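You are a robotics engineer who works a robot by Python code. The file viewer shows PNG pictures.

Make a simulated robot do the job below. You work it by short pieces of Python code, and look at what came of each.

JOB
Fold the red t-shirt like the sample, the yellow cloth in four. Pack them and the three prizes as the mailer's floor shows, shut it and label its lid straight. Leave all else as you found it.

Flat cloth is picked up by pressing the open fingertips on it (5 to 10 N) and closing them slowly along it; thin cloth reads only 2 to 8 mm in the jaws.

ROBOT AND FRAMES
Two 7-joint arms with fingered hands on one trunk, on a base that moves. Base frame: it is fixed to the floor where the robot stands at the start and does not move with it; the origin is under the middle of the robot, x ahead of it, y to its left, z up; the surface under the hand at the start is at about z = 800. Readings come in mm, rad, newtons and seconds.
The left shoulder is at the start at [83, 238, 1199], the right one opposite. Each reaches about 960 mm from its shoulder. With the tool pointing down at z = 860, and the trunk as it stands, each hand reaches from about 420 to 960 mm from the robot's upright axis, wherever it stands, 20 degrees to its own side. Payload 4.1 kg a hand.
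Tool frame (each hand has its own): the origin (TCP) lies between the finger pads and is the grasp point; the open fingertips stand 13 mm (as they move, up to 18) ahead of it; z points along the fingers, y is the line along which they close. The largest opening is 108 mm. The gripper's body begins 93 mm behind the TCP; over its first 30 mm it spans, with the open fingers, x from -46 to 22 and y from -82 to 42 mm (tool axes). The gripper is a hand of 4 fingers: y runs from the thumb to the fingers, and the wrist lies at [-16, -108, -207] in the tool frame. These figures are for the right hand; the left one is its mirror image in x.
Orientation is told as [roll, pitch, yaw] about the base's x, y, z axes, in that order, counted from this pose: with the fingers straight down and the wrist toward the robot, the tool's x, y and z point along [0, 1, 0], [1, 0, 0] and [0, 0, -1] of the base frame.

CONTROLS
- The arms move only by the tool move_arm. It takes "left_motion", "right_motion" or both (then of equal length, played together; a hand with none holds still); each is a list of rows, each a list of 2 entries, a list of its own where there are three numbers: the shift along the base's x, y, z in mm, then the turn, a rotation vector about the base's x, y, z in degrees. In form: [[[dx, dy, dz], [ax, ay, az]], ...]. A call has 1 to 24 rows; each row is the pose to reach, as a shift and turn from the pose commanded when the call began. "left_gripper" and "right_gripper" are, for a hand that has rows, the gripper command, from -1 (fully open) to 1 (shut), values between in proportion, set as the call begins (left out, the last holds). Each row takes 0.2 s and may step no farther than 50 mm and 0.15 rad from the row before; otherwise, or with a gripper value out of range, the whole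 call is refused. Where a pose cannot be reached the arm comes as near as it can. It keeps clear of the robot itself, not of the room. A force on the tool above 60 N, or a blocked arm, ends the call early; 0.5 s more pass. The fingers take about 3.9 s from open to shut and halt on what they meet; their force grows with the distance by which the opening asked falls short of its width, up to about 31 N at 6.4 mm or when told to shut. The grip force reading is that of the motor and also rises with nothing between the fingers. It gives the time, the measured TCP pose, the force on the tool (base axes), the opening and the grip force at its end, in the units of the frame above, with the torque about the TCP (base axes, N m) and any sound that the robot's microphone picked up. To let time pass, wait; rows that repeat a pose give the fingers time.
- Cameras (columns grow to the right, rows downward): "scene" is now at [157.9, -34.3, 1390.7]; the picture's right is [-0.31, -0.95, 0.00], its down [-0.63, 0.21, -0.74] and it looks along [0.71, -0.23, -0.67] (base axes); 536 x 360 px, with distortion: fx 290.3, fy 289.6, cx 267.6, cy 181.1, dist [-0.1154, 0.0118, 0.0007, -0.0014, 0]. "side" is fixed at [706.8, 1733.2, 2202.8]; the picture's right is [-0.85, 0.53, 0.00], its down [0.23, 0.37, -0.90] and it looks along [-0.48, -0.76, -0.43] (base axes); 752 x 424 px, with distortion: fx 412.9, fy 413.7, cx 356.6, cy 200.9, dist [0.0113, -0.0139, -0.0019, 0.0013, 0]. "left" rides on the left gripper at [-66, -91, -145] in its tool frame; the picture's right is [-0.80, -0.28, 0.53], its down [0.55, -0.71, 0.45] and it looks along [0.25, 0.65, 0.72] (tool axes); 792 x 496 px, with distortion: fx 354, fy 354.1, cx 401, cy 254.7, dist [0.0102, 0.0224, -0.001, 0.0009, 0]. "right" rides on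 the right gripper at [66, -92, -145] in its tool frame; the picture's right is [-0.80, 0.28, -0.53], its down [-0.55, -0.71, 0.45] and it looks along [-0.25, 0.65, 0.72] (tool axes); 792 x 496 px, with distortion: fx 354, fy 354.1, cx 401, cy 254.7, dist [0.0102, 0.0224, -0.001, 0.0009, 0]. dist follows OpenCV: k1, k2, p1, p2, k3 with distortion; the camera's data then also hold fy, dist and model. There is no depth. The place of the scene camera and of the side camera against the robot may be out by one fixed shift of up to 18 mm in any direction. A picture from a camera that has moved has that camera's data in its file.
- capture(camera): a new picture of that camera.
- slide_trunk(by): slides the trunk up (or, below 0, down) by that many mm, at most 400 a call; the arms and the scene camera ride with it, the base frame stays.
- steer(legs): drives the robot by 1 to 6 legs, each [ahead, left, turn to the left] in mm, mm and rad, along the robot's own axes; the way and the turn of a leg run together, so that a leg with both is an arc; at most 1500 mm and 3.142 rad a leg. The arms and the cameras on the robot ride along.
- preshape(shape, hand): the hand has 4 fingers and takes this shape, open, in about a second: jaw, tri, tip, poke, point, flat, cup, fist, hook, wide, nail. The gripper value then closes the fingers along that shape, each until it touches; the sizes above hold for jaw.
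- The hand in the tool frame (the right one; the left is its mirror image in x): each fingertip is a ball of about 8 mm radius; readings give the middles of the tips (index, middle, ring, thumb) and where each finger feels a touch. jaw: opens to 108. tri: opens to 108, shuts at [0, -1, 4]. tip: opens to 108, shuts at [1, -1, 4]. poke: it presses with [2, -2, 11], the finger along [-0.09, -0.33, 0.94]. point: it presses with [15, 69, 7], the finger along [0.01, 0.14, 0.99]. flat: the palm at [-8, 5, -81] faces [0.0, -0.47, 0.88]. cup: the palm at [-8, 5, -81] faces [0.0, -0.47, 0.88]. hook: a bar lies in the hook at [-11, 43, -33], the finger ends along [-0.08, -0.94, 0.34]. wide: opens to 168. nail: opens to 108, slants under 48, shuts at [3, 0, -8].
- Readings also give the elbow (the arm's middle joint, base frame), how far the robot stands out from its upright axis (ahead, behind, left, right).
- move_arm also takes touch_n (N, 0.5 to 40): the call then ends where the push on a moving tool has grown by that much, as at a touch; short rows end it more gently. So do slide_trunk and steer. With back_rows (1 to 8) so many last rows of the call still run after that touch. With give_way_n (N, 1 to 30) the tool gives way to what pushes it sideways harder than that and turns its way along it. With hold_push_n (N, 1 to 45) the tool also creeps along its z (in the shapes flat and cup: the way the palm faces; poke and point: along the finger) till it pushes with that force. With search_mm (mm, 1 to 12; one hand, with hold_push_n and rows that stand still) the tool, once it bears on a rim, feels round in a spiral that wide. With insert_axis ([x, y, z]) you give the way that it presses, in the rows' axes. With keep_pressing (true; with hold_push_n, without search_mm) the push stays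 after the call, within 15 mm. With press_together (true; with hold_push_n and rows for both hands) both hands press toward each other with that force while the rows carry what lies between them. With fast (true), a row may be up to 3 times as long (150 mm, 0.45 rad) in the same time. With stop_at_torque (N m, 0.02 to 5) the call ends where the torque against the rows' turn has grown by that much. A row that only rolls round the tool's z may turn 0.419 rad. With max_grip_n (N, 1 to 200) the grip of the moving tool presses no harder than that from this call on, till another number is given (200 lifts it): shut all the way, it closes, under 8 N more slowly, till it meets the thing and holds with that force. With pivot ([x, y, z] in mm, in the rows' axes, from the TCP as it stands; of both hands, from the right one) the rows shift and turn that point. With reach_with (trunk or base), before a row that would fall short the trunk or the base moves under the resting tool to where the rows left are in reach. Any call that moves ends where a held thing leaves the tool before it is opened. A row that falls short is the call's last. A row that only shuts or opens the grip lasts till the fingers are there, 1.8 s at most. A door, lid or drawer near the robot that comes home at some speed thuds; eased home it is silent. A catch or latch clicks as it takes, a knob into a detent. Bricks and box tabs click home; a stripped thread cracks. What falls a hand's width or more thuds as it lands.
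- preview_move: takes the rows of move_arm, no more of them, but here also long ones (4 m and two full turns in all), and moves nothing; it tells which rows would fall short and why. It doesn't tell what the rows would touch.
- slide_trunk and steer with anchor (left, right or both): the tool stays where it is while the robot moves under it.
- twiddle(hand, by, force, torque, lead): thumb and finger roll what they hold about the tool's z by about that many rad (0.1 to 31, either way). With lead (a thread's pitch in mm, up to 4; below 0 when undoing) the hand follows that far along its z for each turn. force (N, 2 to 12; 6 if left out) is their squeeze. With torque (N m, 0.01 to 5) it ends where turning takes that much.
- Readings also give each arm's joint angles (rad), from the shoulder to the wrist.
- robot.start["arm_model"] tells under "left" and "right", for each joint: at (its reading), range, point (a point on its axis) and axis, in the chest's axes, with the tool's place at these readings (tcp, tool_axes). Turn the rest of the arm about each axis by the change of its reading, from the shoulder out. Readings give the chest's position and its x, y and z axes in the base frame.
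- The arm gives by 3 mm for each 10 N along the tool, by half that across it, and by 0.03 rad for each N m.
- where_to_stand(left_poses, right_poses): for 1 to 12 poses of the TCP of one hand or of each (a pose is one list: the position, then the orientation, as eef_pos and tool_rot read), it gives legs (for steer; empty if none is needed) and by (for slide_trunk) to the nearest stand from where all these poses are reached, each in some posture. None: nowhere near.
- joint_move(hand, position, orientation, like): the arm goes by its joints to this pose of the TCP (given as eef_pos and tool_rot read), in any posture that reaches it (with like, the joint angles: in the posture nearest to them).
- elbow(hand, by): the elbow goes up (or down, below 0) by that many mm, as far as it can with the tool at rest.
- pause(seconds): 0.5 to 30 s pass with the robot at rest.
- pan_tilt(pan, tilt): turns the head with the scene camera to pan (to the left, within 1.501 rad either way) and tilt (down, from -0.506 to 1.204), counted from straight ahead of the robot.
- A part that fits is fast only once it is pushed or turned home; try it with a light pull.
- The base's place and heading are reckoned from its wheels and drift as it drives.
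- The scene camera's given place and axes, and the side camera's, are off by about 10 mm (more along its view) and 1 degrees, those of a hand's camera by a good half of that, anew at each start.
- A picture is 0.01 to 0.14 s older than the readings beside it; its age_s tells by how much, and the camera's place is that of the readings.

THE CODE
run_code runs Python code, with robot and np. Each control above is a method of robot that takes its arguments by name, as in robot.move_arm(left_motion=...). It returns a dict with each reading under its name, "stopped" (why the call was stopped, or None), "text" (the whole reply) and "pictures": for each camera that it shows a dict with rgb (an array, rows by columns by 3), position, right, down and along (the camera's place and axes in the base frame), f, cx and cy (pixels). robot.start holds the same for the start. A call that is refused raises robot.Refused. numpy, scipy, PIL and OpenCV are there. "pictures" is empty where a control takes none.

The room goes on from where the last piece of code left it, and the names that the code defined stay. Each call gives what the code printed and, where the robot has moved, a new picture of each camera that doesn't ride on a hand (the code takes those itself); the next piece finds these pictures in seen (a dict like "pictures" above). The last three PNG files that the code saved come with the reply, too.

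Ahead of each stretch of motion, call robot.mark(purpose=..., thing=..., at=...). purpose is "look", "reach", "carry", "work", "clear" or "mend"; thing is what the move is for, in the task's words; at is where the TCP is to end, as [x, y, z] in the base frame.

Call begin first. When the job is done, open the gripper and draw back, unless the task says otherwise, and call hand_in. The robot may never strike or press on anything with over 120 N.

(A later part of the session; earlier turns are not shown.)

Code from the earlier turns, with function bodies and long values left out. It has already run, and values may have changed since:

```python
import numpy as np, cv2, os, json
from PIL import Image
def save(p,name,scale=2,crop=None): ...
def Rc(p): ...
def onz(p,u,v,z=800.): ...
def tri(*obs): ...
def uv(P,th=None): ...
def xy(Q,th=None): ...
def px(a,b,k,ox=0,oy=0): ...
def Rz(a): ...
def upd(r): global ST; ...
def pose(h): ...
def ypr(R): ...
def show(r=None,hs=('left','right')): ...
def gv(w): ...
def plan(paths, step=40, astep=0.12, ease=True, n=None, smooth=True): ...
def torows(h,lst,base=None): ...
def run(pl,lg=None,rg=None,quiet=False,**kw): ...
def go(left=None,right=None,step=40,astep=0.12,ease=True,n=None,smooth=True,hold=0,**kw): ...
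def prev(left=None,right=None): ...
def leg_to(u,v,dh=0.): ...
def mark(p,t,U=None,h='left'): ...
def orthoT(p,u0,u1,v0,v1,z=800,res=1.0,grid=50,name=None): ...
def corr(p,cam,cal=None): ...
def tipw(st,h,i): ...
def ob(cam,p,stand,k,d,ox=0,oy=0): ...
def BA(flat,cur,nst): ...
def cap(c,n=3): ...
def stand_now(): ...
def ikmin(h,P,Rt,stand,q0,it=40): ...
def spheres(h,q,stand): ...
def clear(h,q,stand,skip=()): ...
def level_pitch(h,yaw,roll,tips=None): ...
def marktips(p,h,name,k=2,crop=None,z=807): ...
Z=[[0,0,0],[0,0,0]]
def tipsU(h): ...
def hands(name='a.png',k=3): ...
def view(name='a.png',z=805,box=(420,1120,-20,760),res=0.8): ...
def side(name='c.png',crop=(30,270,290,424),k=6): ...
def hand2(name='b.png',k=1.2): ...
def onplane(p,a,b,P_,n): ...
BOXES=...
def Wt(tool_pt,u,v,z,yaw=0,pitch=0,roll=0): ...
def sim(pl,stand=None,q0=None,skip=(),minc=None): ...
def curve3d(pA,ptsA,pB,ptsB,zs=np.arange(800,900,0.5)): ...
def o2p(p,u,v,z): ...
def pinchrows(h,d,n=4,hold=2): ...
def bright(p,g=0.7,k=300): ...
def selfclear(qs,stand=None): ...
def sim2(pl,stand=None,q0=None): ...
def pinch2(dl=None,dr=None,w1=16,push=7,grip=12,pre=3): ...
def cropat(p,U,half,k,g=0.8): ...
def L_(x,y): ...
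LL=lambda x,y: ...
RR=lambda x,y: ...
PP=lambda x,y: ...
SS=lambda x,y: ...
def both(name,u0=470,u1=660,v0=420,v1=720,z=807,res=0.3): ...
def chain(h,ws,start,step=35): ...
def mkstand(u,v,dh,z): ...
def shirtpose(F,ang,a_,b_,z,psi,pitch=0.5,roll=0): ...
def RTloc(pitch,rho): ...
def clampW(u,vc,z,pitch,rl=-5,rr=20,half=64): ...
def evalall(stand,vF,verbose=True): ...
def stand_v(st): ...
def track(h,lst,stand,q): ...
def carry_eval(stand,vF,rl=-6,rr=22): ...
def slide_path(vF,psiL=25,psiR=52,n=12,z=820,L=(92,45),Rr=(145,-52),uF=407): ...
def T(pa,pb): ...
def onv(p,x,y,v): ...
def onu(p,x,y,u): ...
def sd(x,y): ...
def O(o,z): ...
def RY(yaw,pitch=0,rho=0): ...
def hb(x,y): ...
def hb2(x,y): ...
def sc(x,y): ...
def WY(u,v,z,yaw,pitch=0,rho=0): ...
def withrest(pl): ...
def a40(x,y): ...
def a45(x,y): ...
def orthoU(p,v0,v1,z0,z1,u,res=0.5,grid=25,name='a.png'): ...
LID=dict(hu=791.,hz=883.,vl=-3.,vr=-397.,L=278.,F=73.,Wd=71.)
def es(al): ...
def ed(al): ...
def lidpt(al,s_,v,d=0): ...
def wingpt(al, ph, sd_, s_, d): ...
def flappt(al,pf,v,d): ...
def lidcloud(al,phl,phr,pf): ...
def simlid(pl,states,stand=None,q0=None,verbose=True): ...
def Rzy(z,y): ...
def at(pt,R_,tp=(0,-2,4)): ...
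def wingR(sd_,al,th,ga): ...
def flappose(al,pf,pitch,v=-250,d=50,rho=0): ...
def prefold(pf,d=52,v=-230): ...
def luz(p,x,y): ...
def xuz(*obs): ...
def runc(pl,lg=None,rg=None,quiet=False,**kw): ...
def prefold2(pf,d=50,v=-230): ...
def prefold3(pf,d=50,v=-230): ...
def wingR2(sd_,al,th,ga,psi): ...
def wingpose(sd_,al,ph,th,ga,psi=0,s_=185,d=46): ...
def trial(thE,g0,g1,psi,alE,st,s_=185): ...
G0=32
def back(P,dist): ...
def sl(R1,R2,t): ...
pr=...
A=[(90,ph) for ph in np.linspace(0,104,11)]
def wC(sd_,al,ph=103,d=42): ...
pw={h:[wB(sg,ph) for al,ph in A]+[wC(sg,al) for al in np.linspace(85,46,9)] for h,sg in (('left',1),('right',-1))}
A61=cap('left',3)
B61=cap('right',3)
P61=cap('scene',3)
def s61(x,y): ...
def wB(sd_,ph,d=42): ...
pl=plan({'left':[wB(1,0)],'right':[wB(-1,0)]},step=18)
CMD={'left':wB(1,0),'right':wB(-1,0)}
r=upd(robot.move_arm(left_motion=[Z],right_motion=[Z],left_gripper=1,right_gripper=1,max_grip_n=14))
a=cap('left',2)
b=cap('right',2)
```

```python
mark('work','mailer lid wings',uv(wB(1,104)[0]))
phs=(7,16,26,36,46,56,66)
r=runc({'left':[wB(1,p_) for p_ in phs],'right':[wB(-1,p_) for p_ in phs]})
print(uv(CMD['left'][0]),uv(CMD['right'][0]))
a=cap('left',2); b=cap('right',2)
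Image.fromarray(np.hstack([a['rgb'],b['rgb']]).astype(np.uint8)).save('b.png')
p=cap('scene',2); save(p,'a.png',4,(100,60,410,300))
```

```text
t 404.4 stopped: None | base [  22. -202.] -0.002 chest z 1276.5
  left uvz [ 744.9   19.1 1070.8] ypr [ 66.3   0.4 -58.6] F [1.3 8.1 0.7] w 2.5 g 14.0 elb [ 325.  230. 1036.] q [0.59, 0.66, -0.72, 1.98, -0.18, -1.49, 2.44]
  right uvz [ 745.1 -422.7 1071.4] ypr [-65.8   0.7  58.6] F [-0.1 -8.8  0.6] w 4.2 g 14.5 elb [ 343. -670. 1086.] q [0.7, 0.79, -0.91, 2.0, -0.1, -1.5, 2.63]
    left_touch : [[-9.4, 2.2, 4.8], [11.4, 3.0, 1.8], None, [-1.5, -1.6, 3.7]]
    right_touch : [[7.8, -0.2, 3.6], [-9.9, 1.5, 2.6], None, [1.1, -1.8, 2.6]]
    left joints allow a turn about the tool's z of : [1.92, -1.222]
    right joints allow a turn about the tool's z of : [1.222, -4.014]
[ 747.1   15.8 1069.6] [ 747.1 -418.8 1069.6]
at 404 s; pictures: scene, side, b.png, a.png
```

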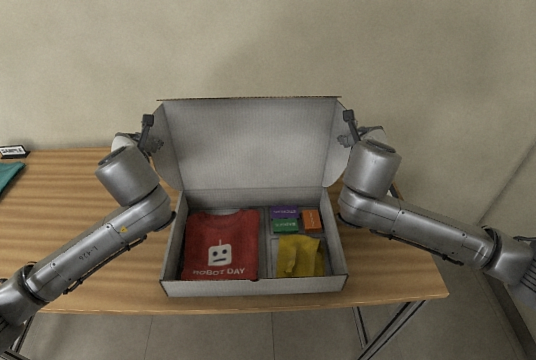

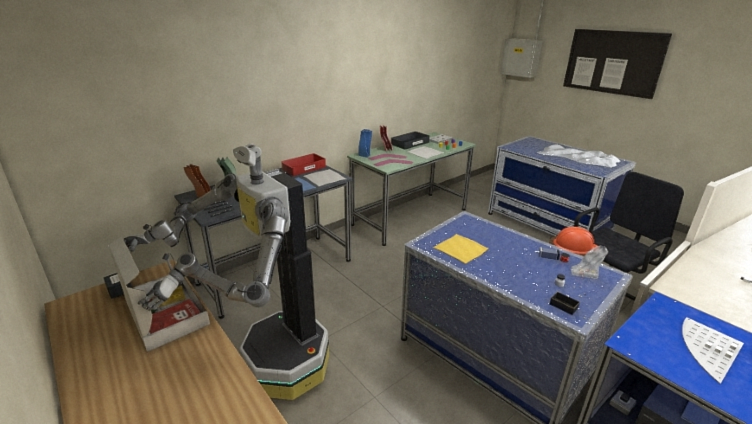

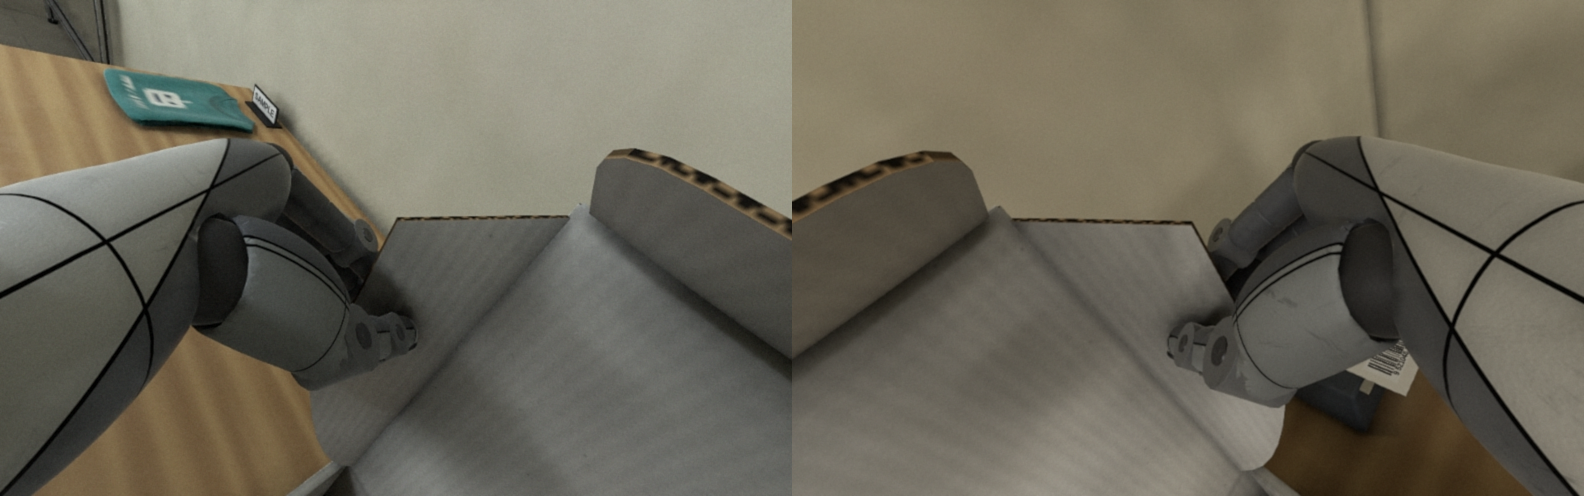

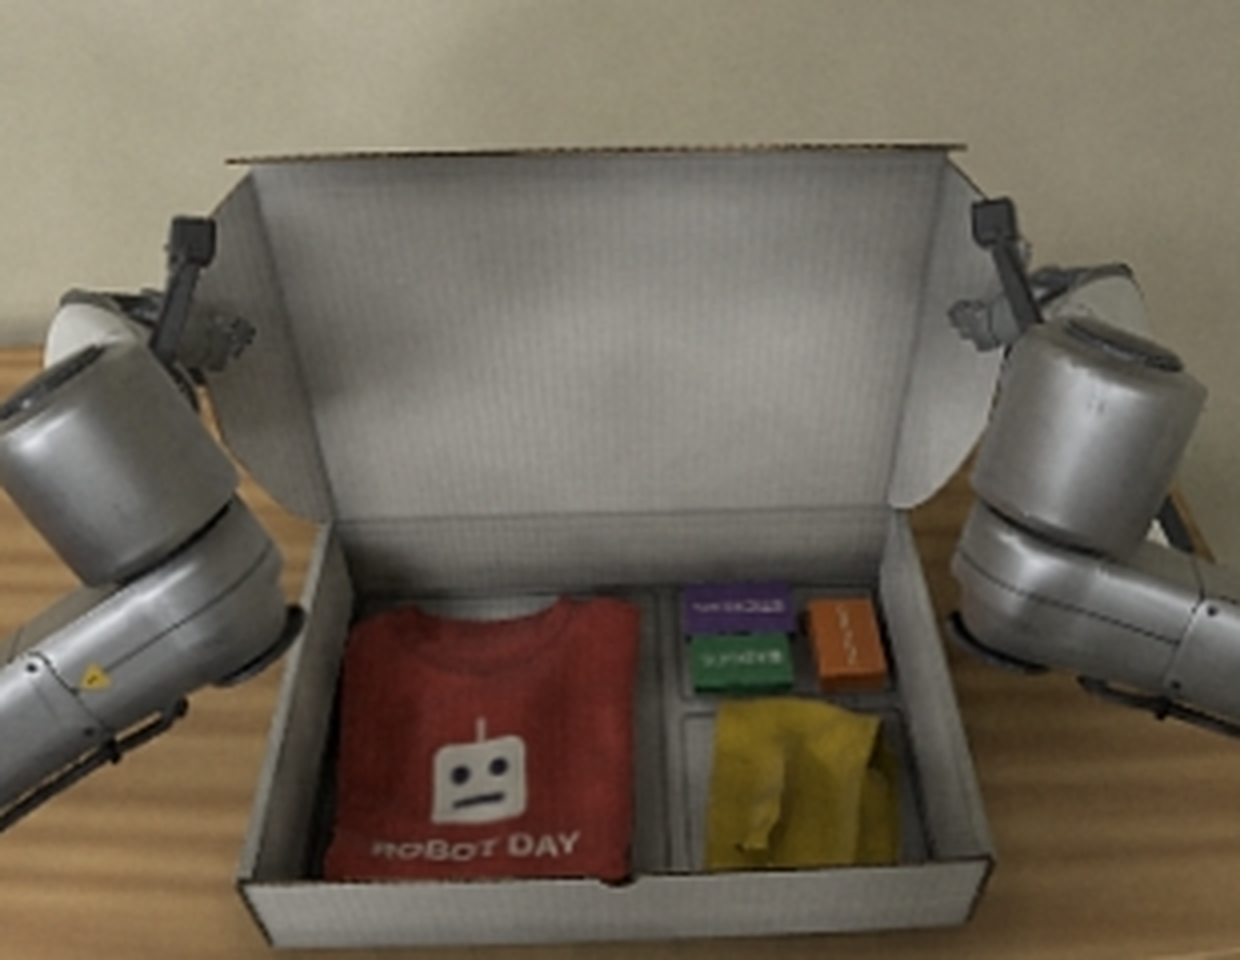

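```python
A62,B62,P62=a,b,p
def s62(x,y): return (P62,*px(x,y,4,100,60))
print([uv(onz(*s62(*q_),885)).round(1).tolist() for q_ in [(238,882),(993,859),(322,523),(906,509)]])
print([uv(onz(*s62(*q_),802)).round(1).tolist() for q_ in [(272,945),(970,920)]])
for nm,o1,o2 in [('L top',(A62,580,206),s62(254,166)),('R top',(B62,206,207),s62(948,152)),('hinge L',(A62,345,466),s62(330,521))]:
    X,e=tri(o1,o2); print(nm,uv(X),e)
print('corners',uv(onz(A62,397,218,1130)),uv(onz(B62,401,222,1130)),'roots',uv(onz(A62,568,216,1154)),uv(onz(B62,223,221,1154)))
print(tipsU('left'),tipsU('right'))
```

```text
[[494.1, 5.1, 885.0], [493.7, -407.7, 885.0], [770.3, 5.9, 885.0], [769.8, -409.3, 885.0]]
[[496.4, 7.5, 802.0], [497.8, -411.9, 802.0]]
L top [ 766.6  -11.  1165.4] [1.1, 1.1]
R top [ 775.7 -396.9 1161.8] [1.2, 1.2]
hinge L [766.9  -4.7 891.9] [3.1, 3.1]
corners [ 728.8   33.3 1130. ] [ 724.  -438.2 1130. ] roots [ 788.6   -5.3 1154. ] [ 778.2 -399.4 1154. ]
[[755.8, 20.8, 1075.8], [746.3, 28.2, 1061.0], [736.2, 37.3, 1046.8], [743.4, 12.2, 1070.7]] [[754.3, -425.0, 1075.6], [747.1, -429.5, 1061.6], [735.9, -439.6, 1048.8], [744.4, -414.5, 1071.2]]
at 404 s; pictures: none, as the robot has not moved
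```

```python
LID.update(hu=772.)
for k in ('wL','wR','wF','wB'):
    lo,hi=BOXES[k]; BOXES[k]=((lo[0]-18,lo[1],lo[2]),(hi[0]-18,hi[1],hi[2]))
def wB2(sd_,ph,al,d=42,dz=0):
    P_,R_=wingpose(sd_,al,ph,np.interp(ph,[0,70,104],[66,22,15]),G0,0,187,d); return (P_+[0,0,dz],R_)
sch=[(75,93.5,-0.5),(85,93,-1),(95,92.3,-1.5),(103,92,-2)]
pl={h:[wB2(sg,ph,al,42,dz) for ph,al,dz in sch] for h,sg in (('left',1),('right',-1))}
print([uv(P_).round(1).tolist() for P_,R_ in pl['left']],uv(CMD['left'][0]))
r=runc(pl)
a=cap('left',2); b=cap('right',2)
Image.fromarray(np.hstack([a['rgb'],b['rgb']]).astype(np.uint8)).save('b.png')
p=cap('scene',2); save(p,'a.png',4,(100,60,410,300))
side('c.png',(70,190,215,360),6)
```

```text
[[740.6, 9.5, 1073.9], [737.6, 2.2, 1073.2], [735.1, -5.3, 1072.3], [735.0, -11.1, 1071.5]] [ 747.1   15.8 1069.6]
t 405.8 stopped: None | base [  22. -202.] -0.002 chest z 1275.8
  left uvz [ 732.6   -7.2 1071.9] ypr [ 76.   -0.5 -56.2] F [-0.4  7.7  0.8] w 0.9 g 13.7 elb [ 353.  179. 1026.] q [0.66, 0.52, -0.76, 1.94, -0.25, -1.76, 2.47]
  right uvz [ 732.9 -396.3 1072.7] ypr [-75.5  -0.4  56.4] F [ 1.  -8.2  1.5] w 2.7 g 13.6 elb [ 368. -612. 1060.] q [0.74, 0.62, -0.9, 1.96, -0.15, -1.78, 2.61]
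    left_touch : [[-10.1, 4.9, 6.8], [9.2, 0.7, 3.2], None, [0.0, -2.0, 0.9]]
    right_touch : [[9.1, 3.7, 6.0], [-8.6, -0.4, 5.0], None, [-0.4, -2.9, 0.6]]
    left joints allow a turn about the tool's z of : [3.84, -1.047]
    right joints allow a turn about the tool's z of : [0.698, -3.84]
at 406 s; pictures: scene, side, b.png, a.png, c.png
```

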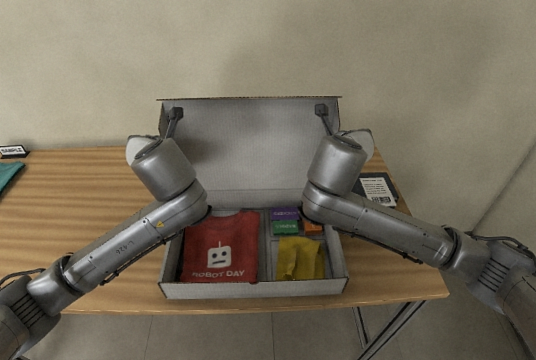

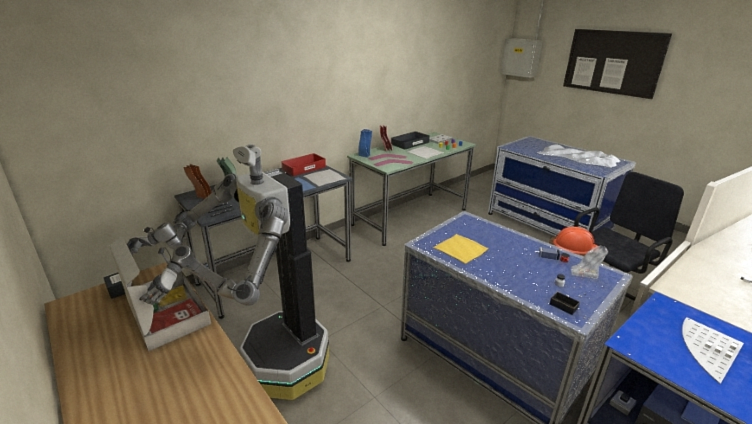

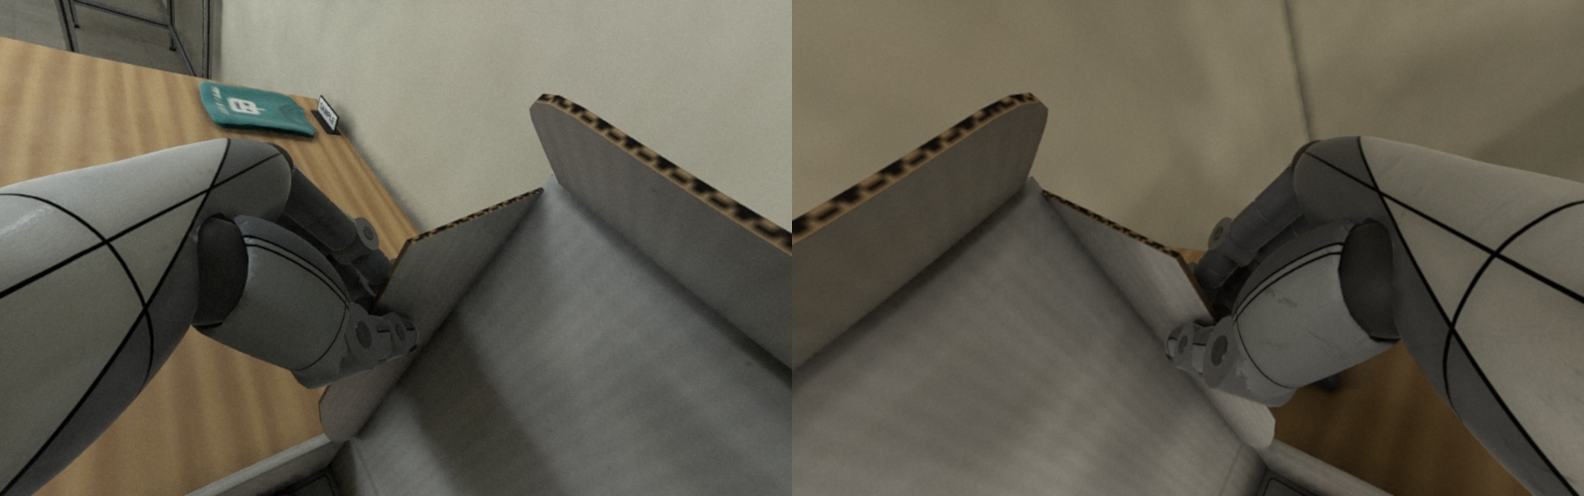

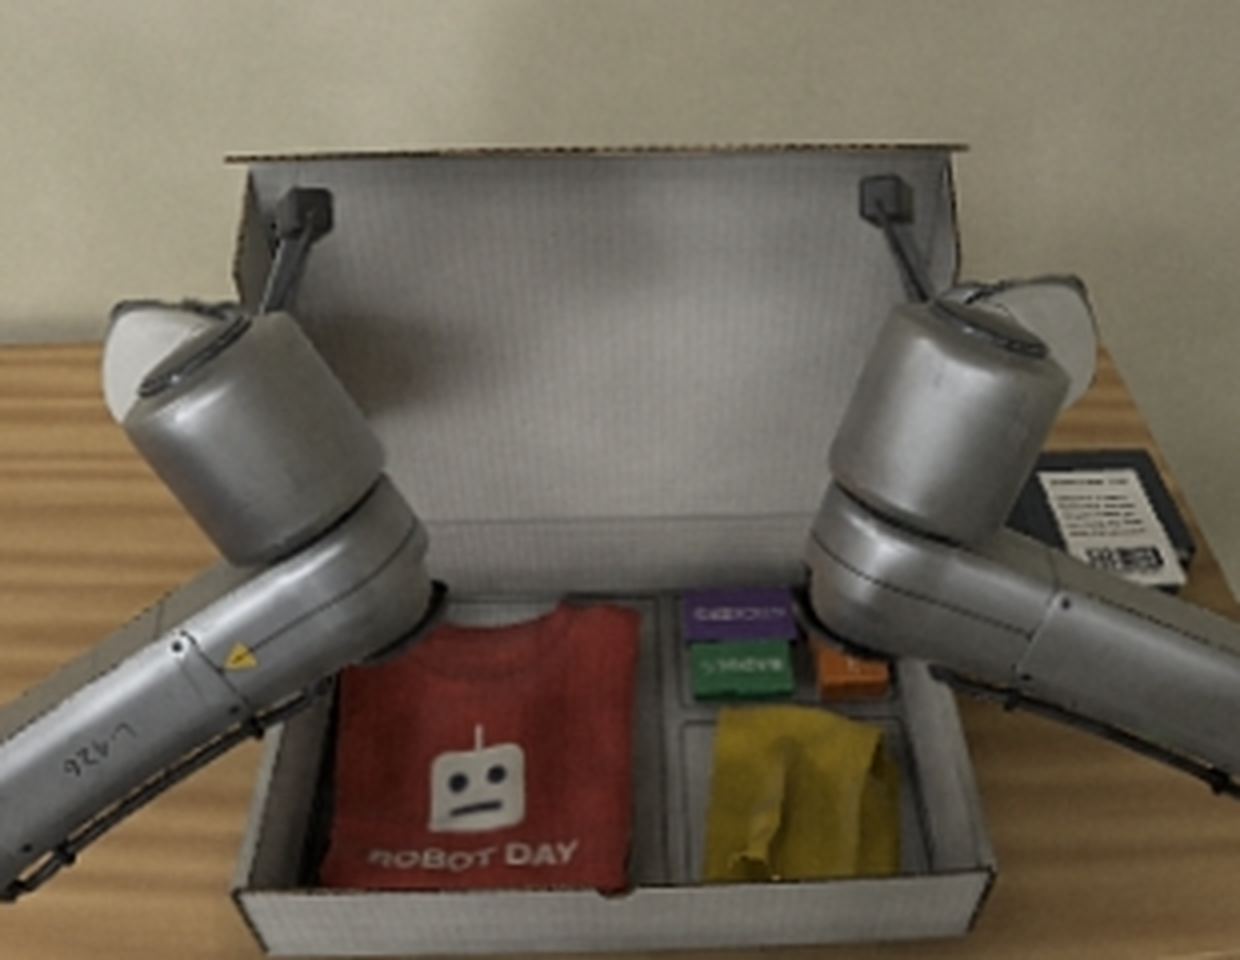

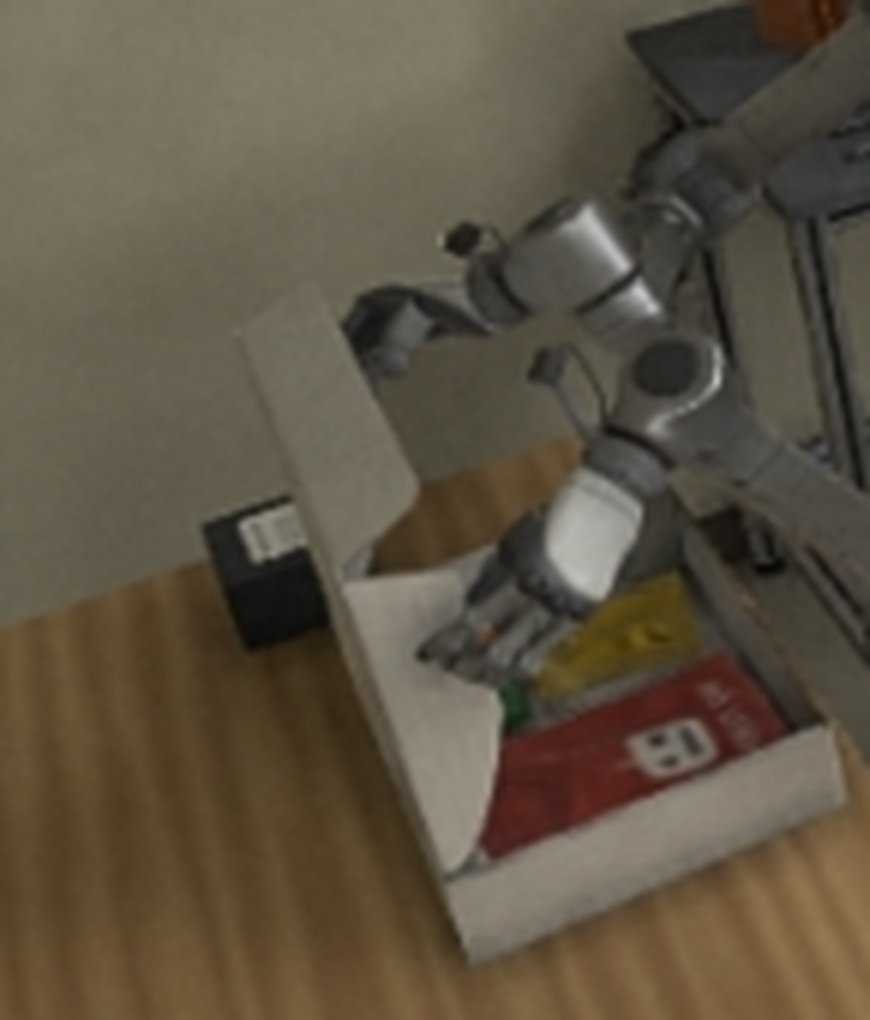

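```python
def s63(x,y): return (p,*px(x,y,4,100,60))
print([uv(onz(*s63(*q_),885)).round(1).tolist() for q_ in [(233,891),(997,870),(600,518)]])
LID.update(hu=767.)
def wC2(sd_,al,dz,ph=103,du=0):
    P_,R_=wingpose(sd_,al,ph,15,np.interp(al,[46,92],[46,G0]),0,185.5,39); return (P_+xy([du,0,dz]),R_)
print(uv(wC2(1,92.3,0)[0]),uv(CMD['left'][0]),uv(pose('left')[0]))
sch=[(90,-2.5),(86,-4.5),(81,-5),(76,-5),(71,-4.5),(66,-4)]
pl={h:[wC2(sg,al,dz) for al,dz in sch] for h,sg in (('left',1),('right',-1))}
simlid({h:pl[h]+[wC2(sg,al,-3) for al in (60,54,48,44)] for h,sg in (('left',1),('right',-1))},[(al,97,97,62) for al in [a_[0] for a_ in sch]+[60,54,48,44]])
mark('work','mailer lid',uv(wC2(1,46,-3)[0]))
r=runc(pl); print(uv(CMD['left'][0]))
a=cap('left',2); b=cap('right',2)
Image.fromarray(np.hstack([a['rgb'],b['rgb']]).astype(np.uint8)).save('b.png')
p=cap('scene',2); save(p,'a.png',4,(100,80,410,320))
side('c.png',(90,210,235,360),6)
```

```text
[[488.8, 6.5, 885.0], [487.0, -407.9, 885.0], [768.0, -190.7, 885.0]]
[ 733.8  -10.5 1072.1] [ 735.   -11.1 1071.5] [ 732.6   -7.2 1071.9]
  left n 10 err 6 [0.03, 0.32, -0.68, 1.77, -1.4, -1.17, 2.97] {'flap': (34, 'cam', 9), 'wingL': (18, 'hand', 9), 'wF': (39, 'hand', 9)}
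  right n 10 err 7 [0.05, 0.33, -0.7, 1.77, -1.39, -1.19, 2.97] {'flap': (34, 'cam', 9), 'wingR': (18, 'hand', 9), 'wF': (39, 'hand', 9)}
  self (125, 'fore', 'fore', 0)
t 407.5 stopped: None | base [  22. -202.] -0.002 chest z 1275.7
  left uvz [ 651.3   -6.6 1036. ] ypr [ 76.9   5.9 -73.8] F [-2.5  9.9  1. ] w 1.7 g 13.3 elb [248. 191. 960.] q [0.35, 0.51, -0.85, 2.0, -0.79, -1.56, 2.67]
  right uvz [ 651.4 -396.  1037.6] ypr [-77.    6.   73.8] F [ 0.6 -9.3  5.4] w 3.2 g 13.8 elb [ 256. -601.  965.] q [0.38, 0.52, -0.88, 2.0, -0.78, -1.58, 2.68]
    left_touch : [[-12.3, 3.9, 7.0], None, None, [0.1, -1.9, 1.6]]
    right_touch : [[10.8, 4.4, 6.4], [-9.3, -0.3, 5.2], None, [-0.5, -2.7, 0.1]]
    left joints allow a turn about the tool's z of : [6.283, -1.571]
    right joints allow a turn about the tool's z of : [1.571, -6.283]
[ 653.6  -10.5 1034.4]
at 408 s; pictures: scene, side, b.png, a.png, c.png
```

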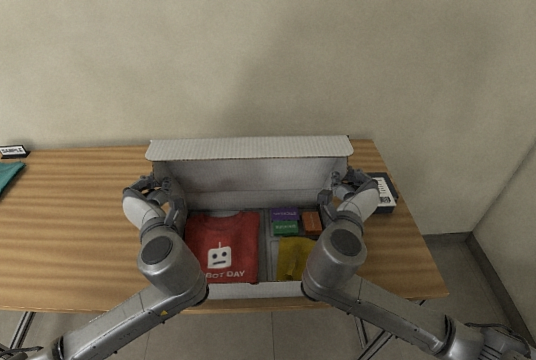

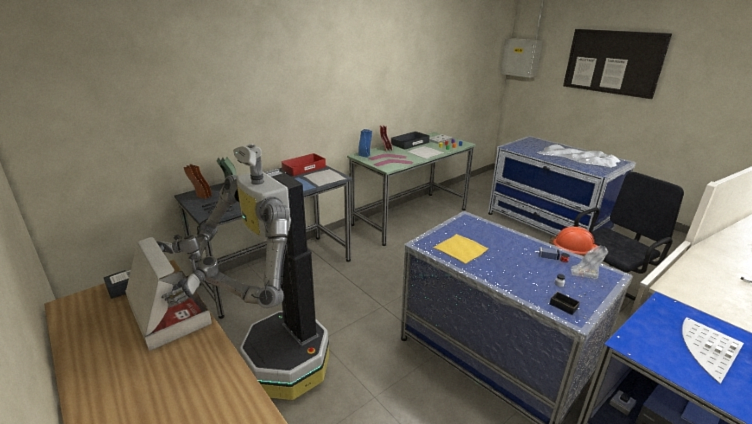

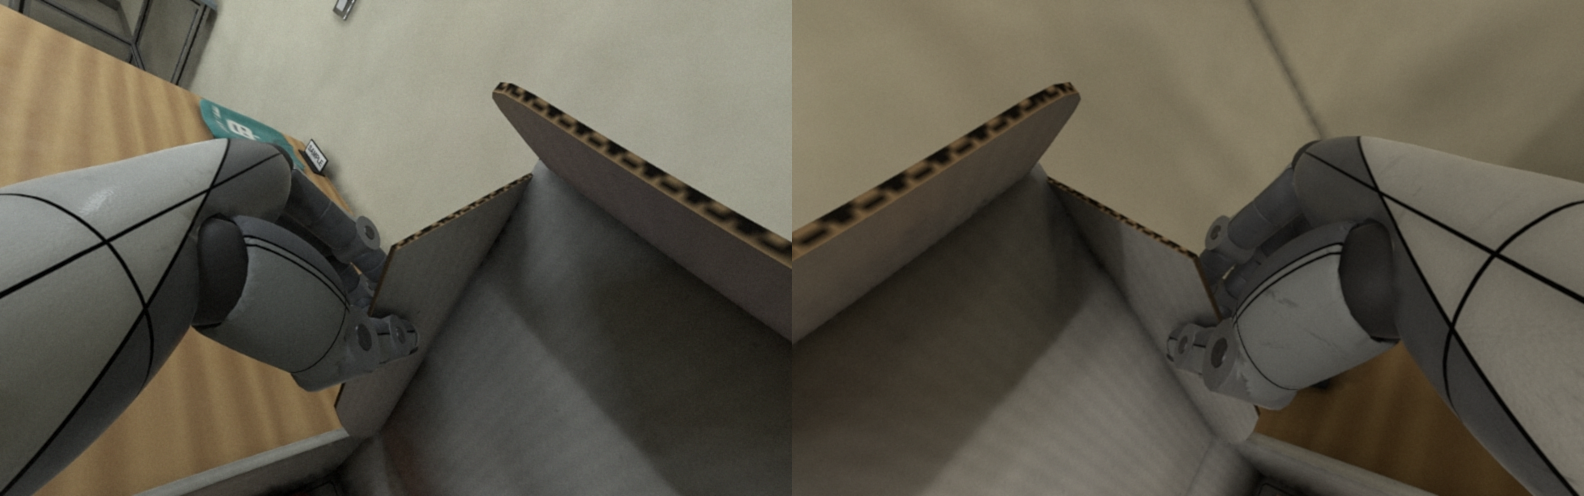

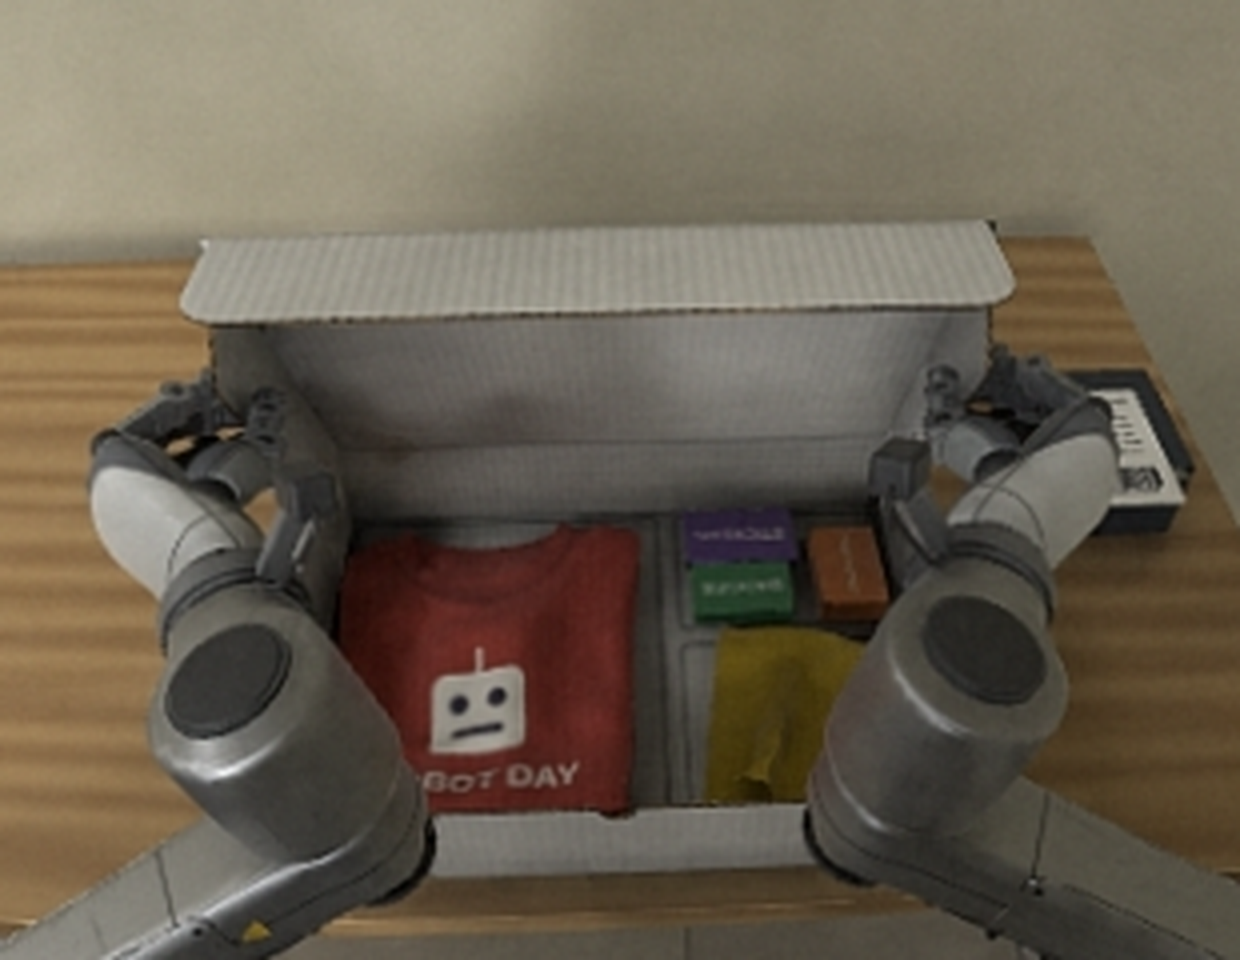

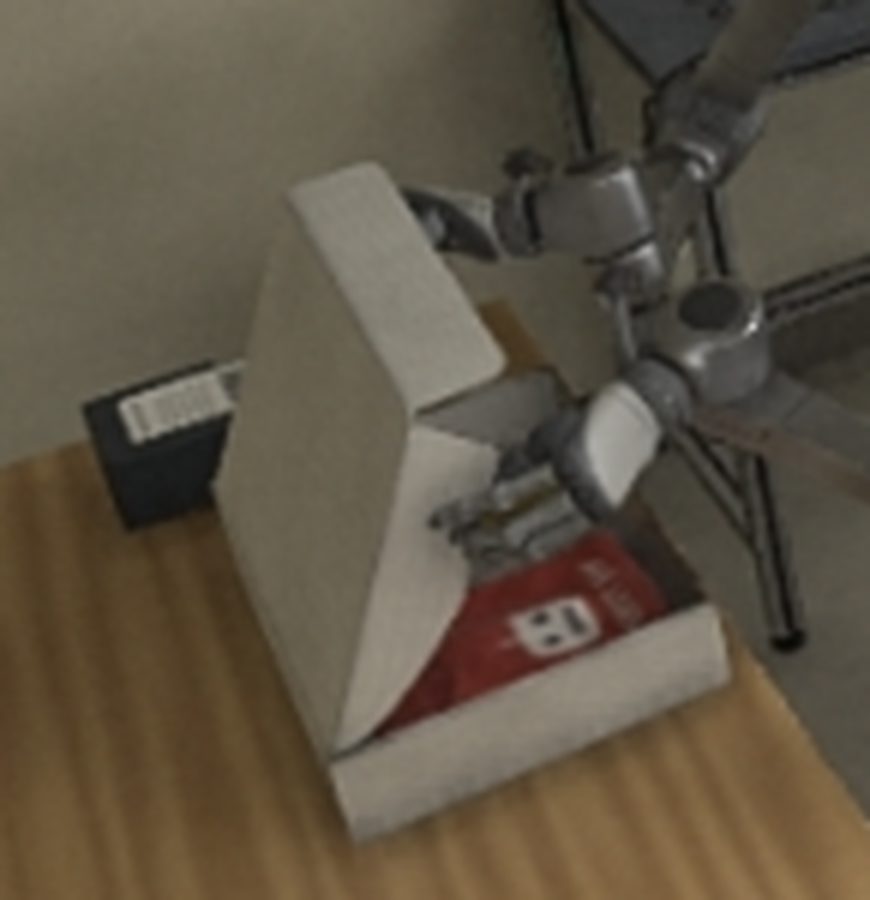

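```python
def wC3(sd_,al,dz,ph=102):
    P_,R_=wingpose(sd_,al,ph,np.interp(al,[44,66],[17,15]),np.interp(al,[44,66],[52,39.9]),0,185.5,39); return (P_+xy([0,0,dz]),R_)
sch=[(61,-3.5),(55,-3),(49,-2.5),(44,-2)]
pl={h:[wC3(sg,al,dz) for al,dz in sch] for h,sg in (('left',1),('right',-1))}
simlid(pl,[(a_[0],97,97,62) for a_ in sch])
r=runc(pl); print(uv(CMD['left'][0]))
a=cap('left',2); b=cap('right',2)
Image.fromarray(np.hstack([a['rgb'],b['rgb']]).astype(np.uint8)).save('b.png')
p=cap('scene',2); save(p,'a.png',4,(100,100,410,340))
S64=side('c.png',(90,210,235,360),6)
```

```text
left n 4 err 0 [0.13, 0.45, -0.84, 1.85, -1.2, -1.36, 2.88] {'flap': (25, 'cam', 3), 'wingL': (15, 'hand', 3)}
  right n 4 err 0 [0.15, 0.46, -0.86, 1.85, -1.18, -1.38, 2.89] {'flap': (26, 'cam', 3), 'wingR': (15, 'hand', 3)}
  self (144, 'fore', 'fore', 0)
t 409.0 stopped: None | base [  22. -202.] -0.002 chest z 1276.3
  left uvz [601.   -6.5 985.7] ypr [ 78.8  11.7 -83.4] F [-5.7  9.3  1. ] w 1.7 g 14.1 elb [195. 207. 948.] q [0.22, 0.54, -0.96, 1.87, -1.13, -1.49, 2.95]
  right uvz [ 601.5 -396.6  986.5] ypr [-79.   12.1  83.3] F [ 2.4 -7.7  4.2] w 2.9 g 14.2 elb [ 190. -606.  943.] q [0.21, 0.52, -0.94, 1.86, -1.15, -1.48, 2.93]
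    left_touch : [[-9.5, 4.3, 6.4], None, None, [0.0, -3.7, 1.3]]
    right_touch : [[11.0, 3.5, 5.3], [-8.0, -1.1, 5.0], None, [-1.5, -2.9, 0.3]]
    left joints allow a turn about the tool's z of : [3.142, -1.571]
    right joints allow a turn about the tool's z of : [1.571, -3.142]
[603.6 -10.  983.3]
at 409 s; pictures: scene, side, b.png, a.png, c.png
```

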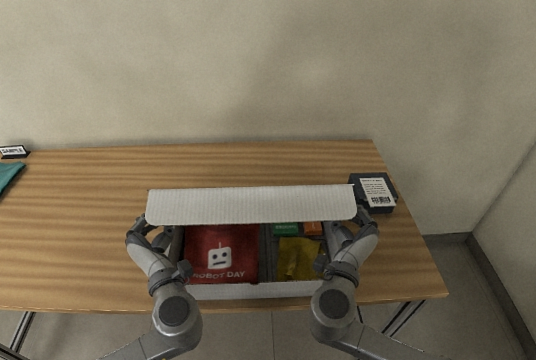

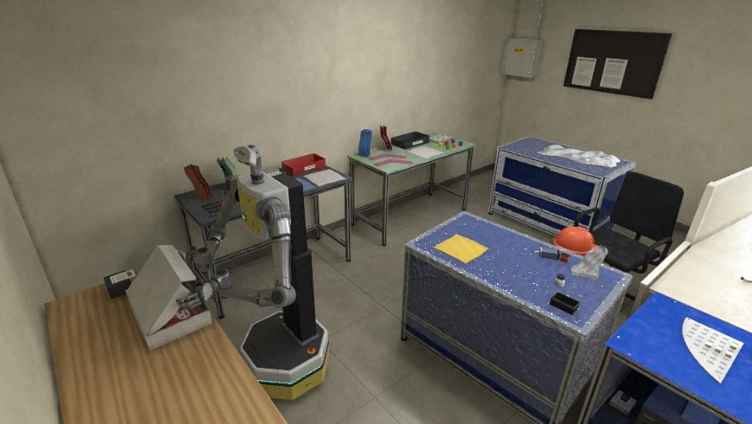

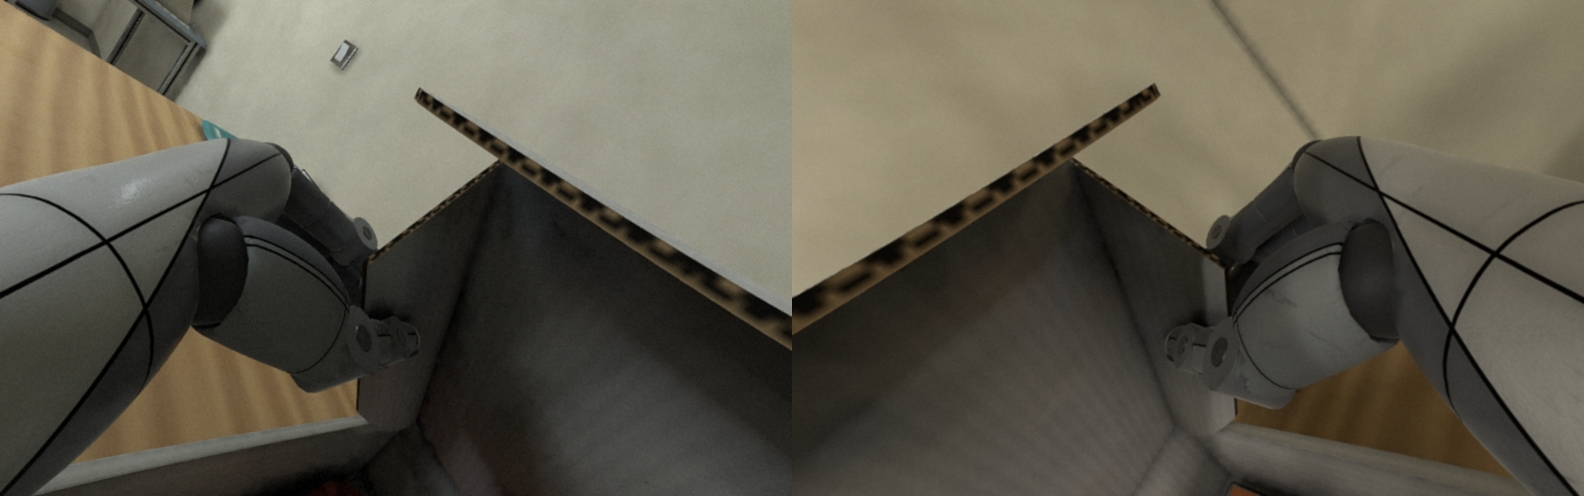

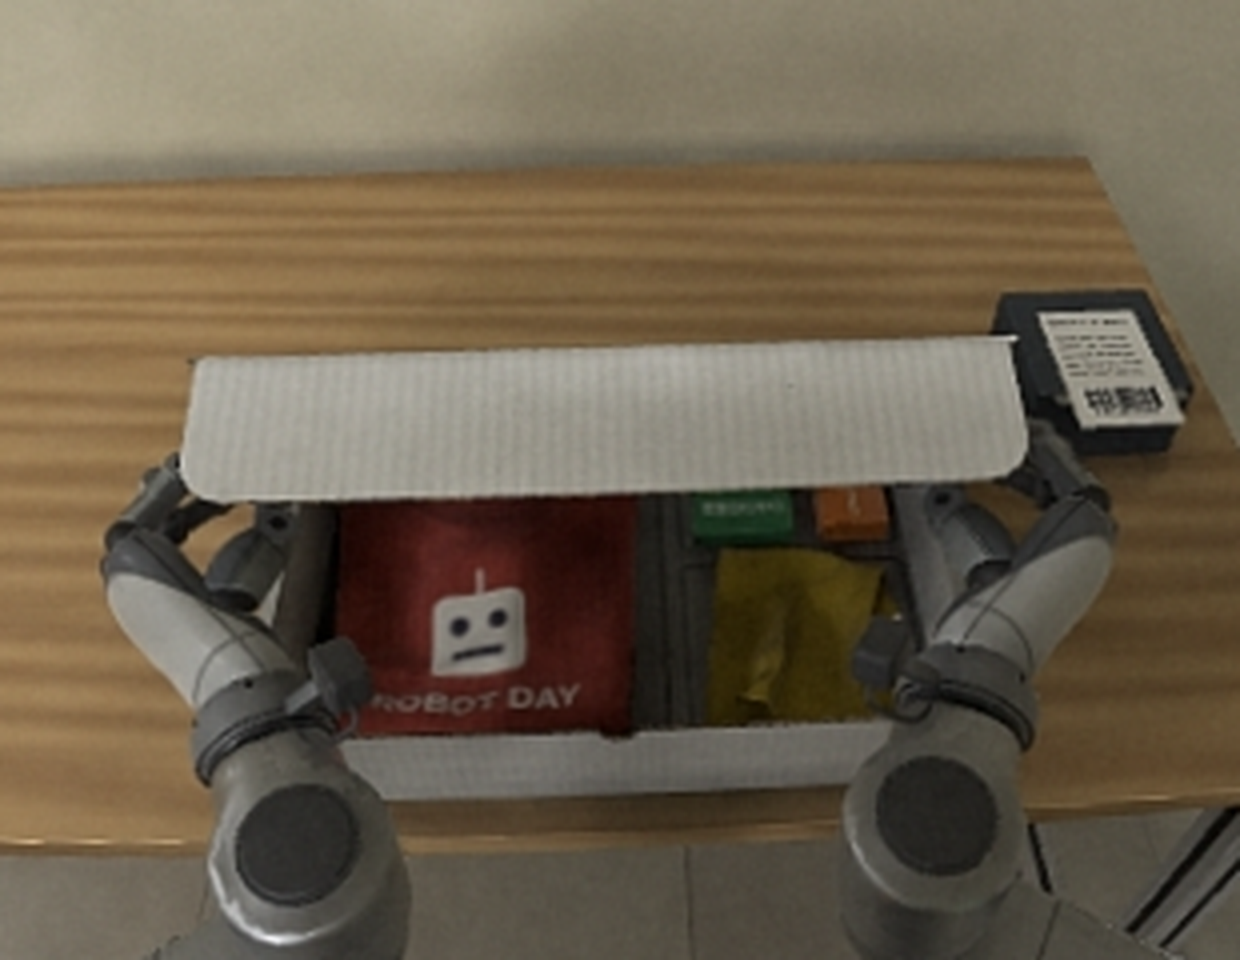

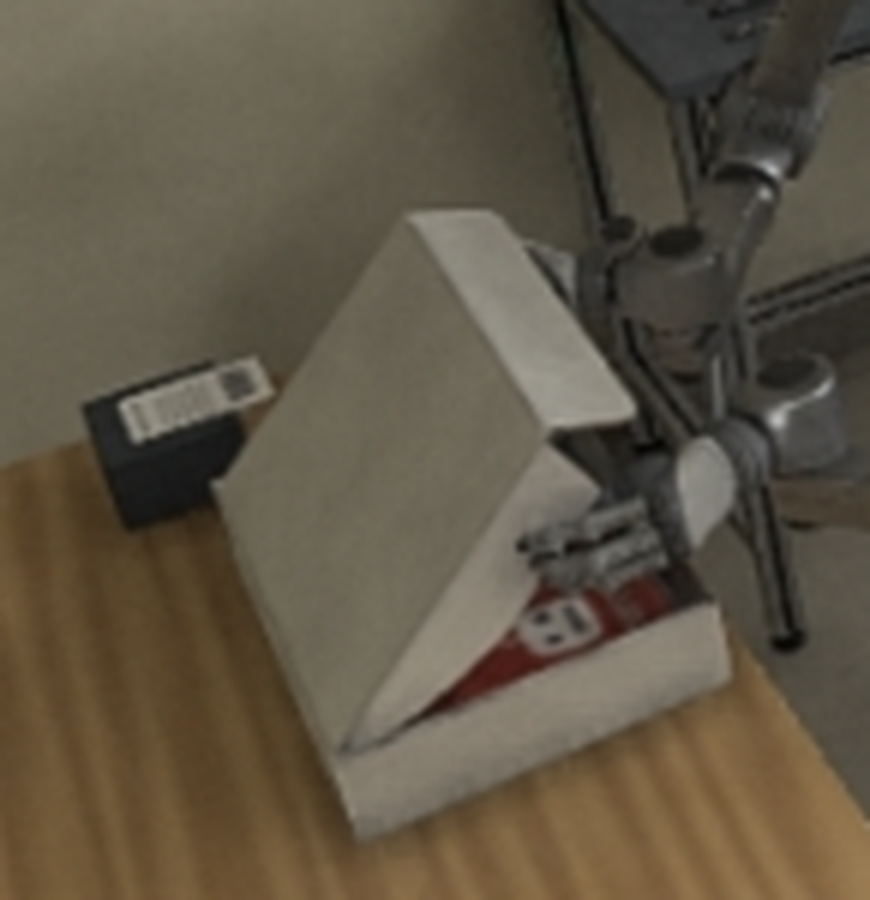

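```python
A64,B64,P64=a,b,p
def s64(x,y): return (P64,*px(x,y,4,100,100))
for nm,o1,o2 in [('crease L',(A64,500,161),s64(190,361)),('crease R',(B64,282,159),s64(1016,339))]:
    X,e=tri(o1,o2); print(nm,uv(X),e)
print('edge',xuz((A64,600,215),s64(400,498)),xuz((B64,180,207),s64(800,487)))
print('front',[uv(onz(*s64(*q_),885)).round(1).tolist() for q_ in [(380,737),(860,722),(619,733)]])
print('side crease',onv(S64,*px(545,430,6,90,210),-5),onv(S64,*px(635,417,6,90,210),-8),onv(S64,*px(335,757,6,90,210),5),onv(S64,*px(716,602,6,90,210),7))
def tuck(al,pf,v=-125,b=44,wc=80,lift=0,rho=0,dn=0):
    # thumb on the flap's outer face, fingers on the lid's top; lid frame: x back from the crease, y up
    p_=np.radians(pf); ef=np.array([-np.cos(p_),-np.sin(p_)]); nf=np.array([-np.sin(p_),np.cos(p_)])
    T_=b*ef+8.5*nf; dz=8.5+lift-T_[1]; F_=np.array([T_[0]+np.sqrt(wc**2-dz**2),8.5+lift])
    def w(q_): return lidpt(al,LID['L']-q_[0],v,-q_[1])
    y=w(F_)-w(T_); y/=np.linalg.norm(y); pitch=np.degrees(np.arctan2(y[2],y[0]))
    return at((w(F_)+w(T_))/2-[0,0,dn],RY(0,pitch,rho),(-1,0,3.5)),round(F_[0]),round(pitch)
for al,pf in [(44,45),(25,55),(22,80),(20,106),(12.5,106)]: t_=tuck(al,pf); print(al,pf,uv(t_[0][0]),t_[1:])
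```

```text
crease L [ 580.6   -2.3 1075.8] [1.0, 1.0]
crease R [ 580.  -399.7 1077.4] [0.4, 0.4]
edge [ 505.1 1061.9] [ 506.2 1060.7]
front [[483.0, -73.5, 885.0], [482.8, -331.6, 885.0], [482.1, -201.5, 885.0]]
side crease [ 572.1   -5.  1088.5] [ 508.1   -8.  1069.7] [760.8   5.  888.4] [479.9   7.  887.1]
44 45 [ 561.8 -124.  1074. ] (35, -19)
25 55 [ 512.3 -124.   992.6] (37, 5)
22 80 [ 515.9 -124.   969.4] (46, 17)
20 106 [ 530.1 -124.   952.8] (64, 22)
12.5 106 [ 523.  -124.   921.3] (64, 29)
at 409 s; pictures: none, as the robot has not moved
```

```python
def shift(P,du=0,dv=0,dz=0): return (P[0]+xy([du,dv,dz]),P[1])
relax={'left':shift(CMD['left'],-1.5,9.5,1),'right':shift(CMD['right'],-1.5,-9.5,1)}
LID.update(hu=763.)
for k in ('wL','wR','wF','wB'):
    lo,hi=BOXES[k]; BOXES[k]=((lo[0]-9,lo[1],lo[2]),(hi[0]-9,hi[1],hi[2]))
VT=-140
def TK(al,pf,**k): return tuck(al,pf,VT,44,76,**k)[0]
T0=TK(46.5,52,lift=1)
print(uv(T0[0]),ypr(T0[1]),tuck(46.5,52,VT,44,76)[1:])
R0_=relax['right']; Rb=back(R0_,58)
wr=[Rb,(xy([535,-505,1025]),sl(R0_[1],T0[1],0.15)),(xy([545,-480,1150]),sl(R0_[1],T0[1],0.6)),(xy([565,-270,1165]),sl(R0_[1],T0[1],0.95)),shift(T0,8,0,45),T0]
lst=chain('right',wr,R0_,30)
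q=simlid({'right':lst,'left':[relax['left']]*len(lst)},(46.5,87,87,66))
L0_=relax['left']; Lb=back(L0_,58); BS=WY(778,-108,862,-82,0,8)
print(uv(BS[1][:,2]*100))
wl=[Lb,(xy([555,125,1010]),sl(L0_[1],BS[1],0.15))]
l1=chain('left',wl,L0_,30); q=simlid({'left':l1,'right':[T0]*len(l1)},(46.5,87,87,66),None,q)
l2=chain('left',[(xy([700,110,1005]),sl(L0_[1],BS[1],0.6)),(xy([795,-30,960]),sl(L0_[1],BS[1],0.95)),shift(BS,8,0,45),BS],l1[-1],30)
als=np.interp(np.arange(len(l2)),[0,len(l2)*0.6],[46.5,25])
q=simlid({'left':l2,'right':[TK(al,55) for al in als]},[(al,87,87,66) for al in als],None,q)
sch=[(24,66),(23,76),(22,86),(21,96),(20,106),(17,106),(14,106),(12.5,106)]
q=simlid({'left':[BS]*len(sch),'right':[TK(*a_) for a_ in sch]},[(a_[0],87,87,a_[1]) for a_ in sch],None,q)
```

```text
[ 564.6 -139.  1082. ] [  0.  -15.7   0. ] (32, -17)
  right n 29 err 109 [1.5, 0.53, -1.29, 2.02, 1.2, -1.62, 1.77] {'lid': (44, 'hand', 28), 'flap': (44, 'hand', 28), 'wingR': (33, 'hand', 0)}
  left n 29 err 0 [-0.08, 0.16, -0.49, 1.84, -1.41, -0.94, 2.76] {'flap': (33, 'cam', 0), 'wingL': (17, 'hand', 28)}
  self (149, 'cam', 'hand', 28)
[ 13.8   1.9 -99. ]
  left n 6 err 0 [-0.3, 0.57, -0.21, 2.02, -1.31, -0.47, 2.79] {'wingL': (33, 'hand', 0)}
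  right n 6 err 0 [1.57, 0.56, -1.37, 2.02, 1.24, -1.54, 1.8] {'lid': (44, 'hand', 0), 'flap': (44, 'hand', 5)}
  self (168, 'cam', 'hand', 0)
  left n 26 err 401 [1.84, 0.23, -2.54, 1.04, -1.94, -0.6, 2.97] {}
  right n 26 err 0 [1.55, 0.43, -1.78, 2.28, 0.65, -1.67, 2.3] {'lid': (42, 'hand', 0), 'flap': (42, 'hand', 0)}
  self (70, 'wrist', 'hand', 25)
  left n 8 err 376 [1.84, 0.23, -2.54, 1.04, -1.94, -0.6, 2.97] {}
  right n 8 err 0 [1.35, 0.23, -2.09, 2.08, 0.11, -1.98, 2.43] {'lid': (26, 'hand', 7), 'flap': (26, 'hand', 7)}
  self (78, 'wrist', 'hand', 0)
at 409 s; pictures: none, as the robot has not moved
```

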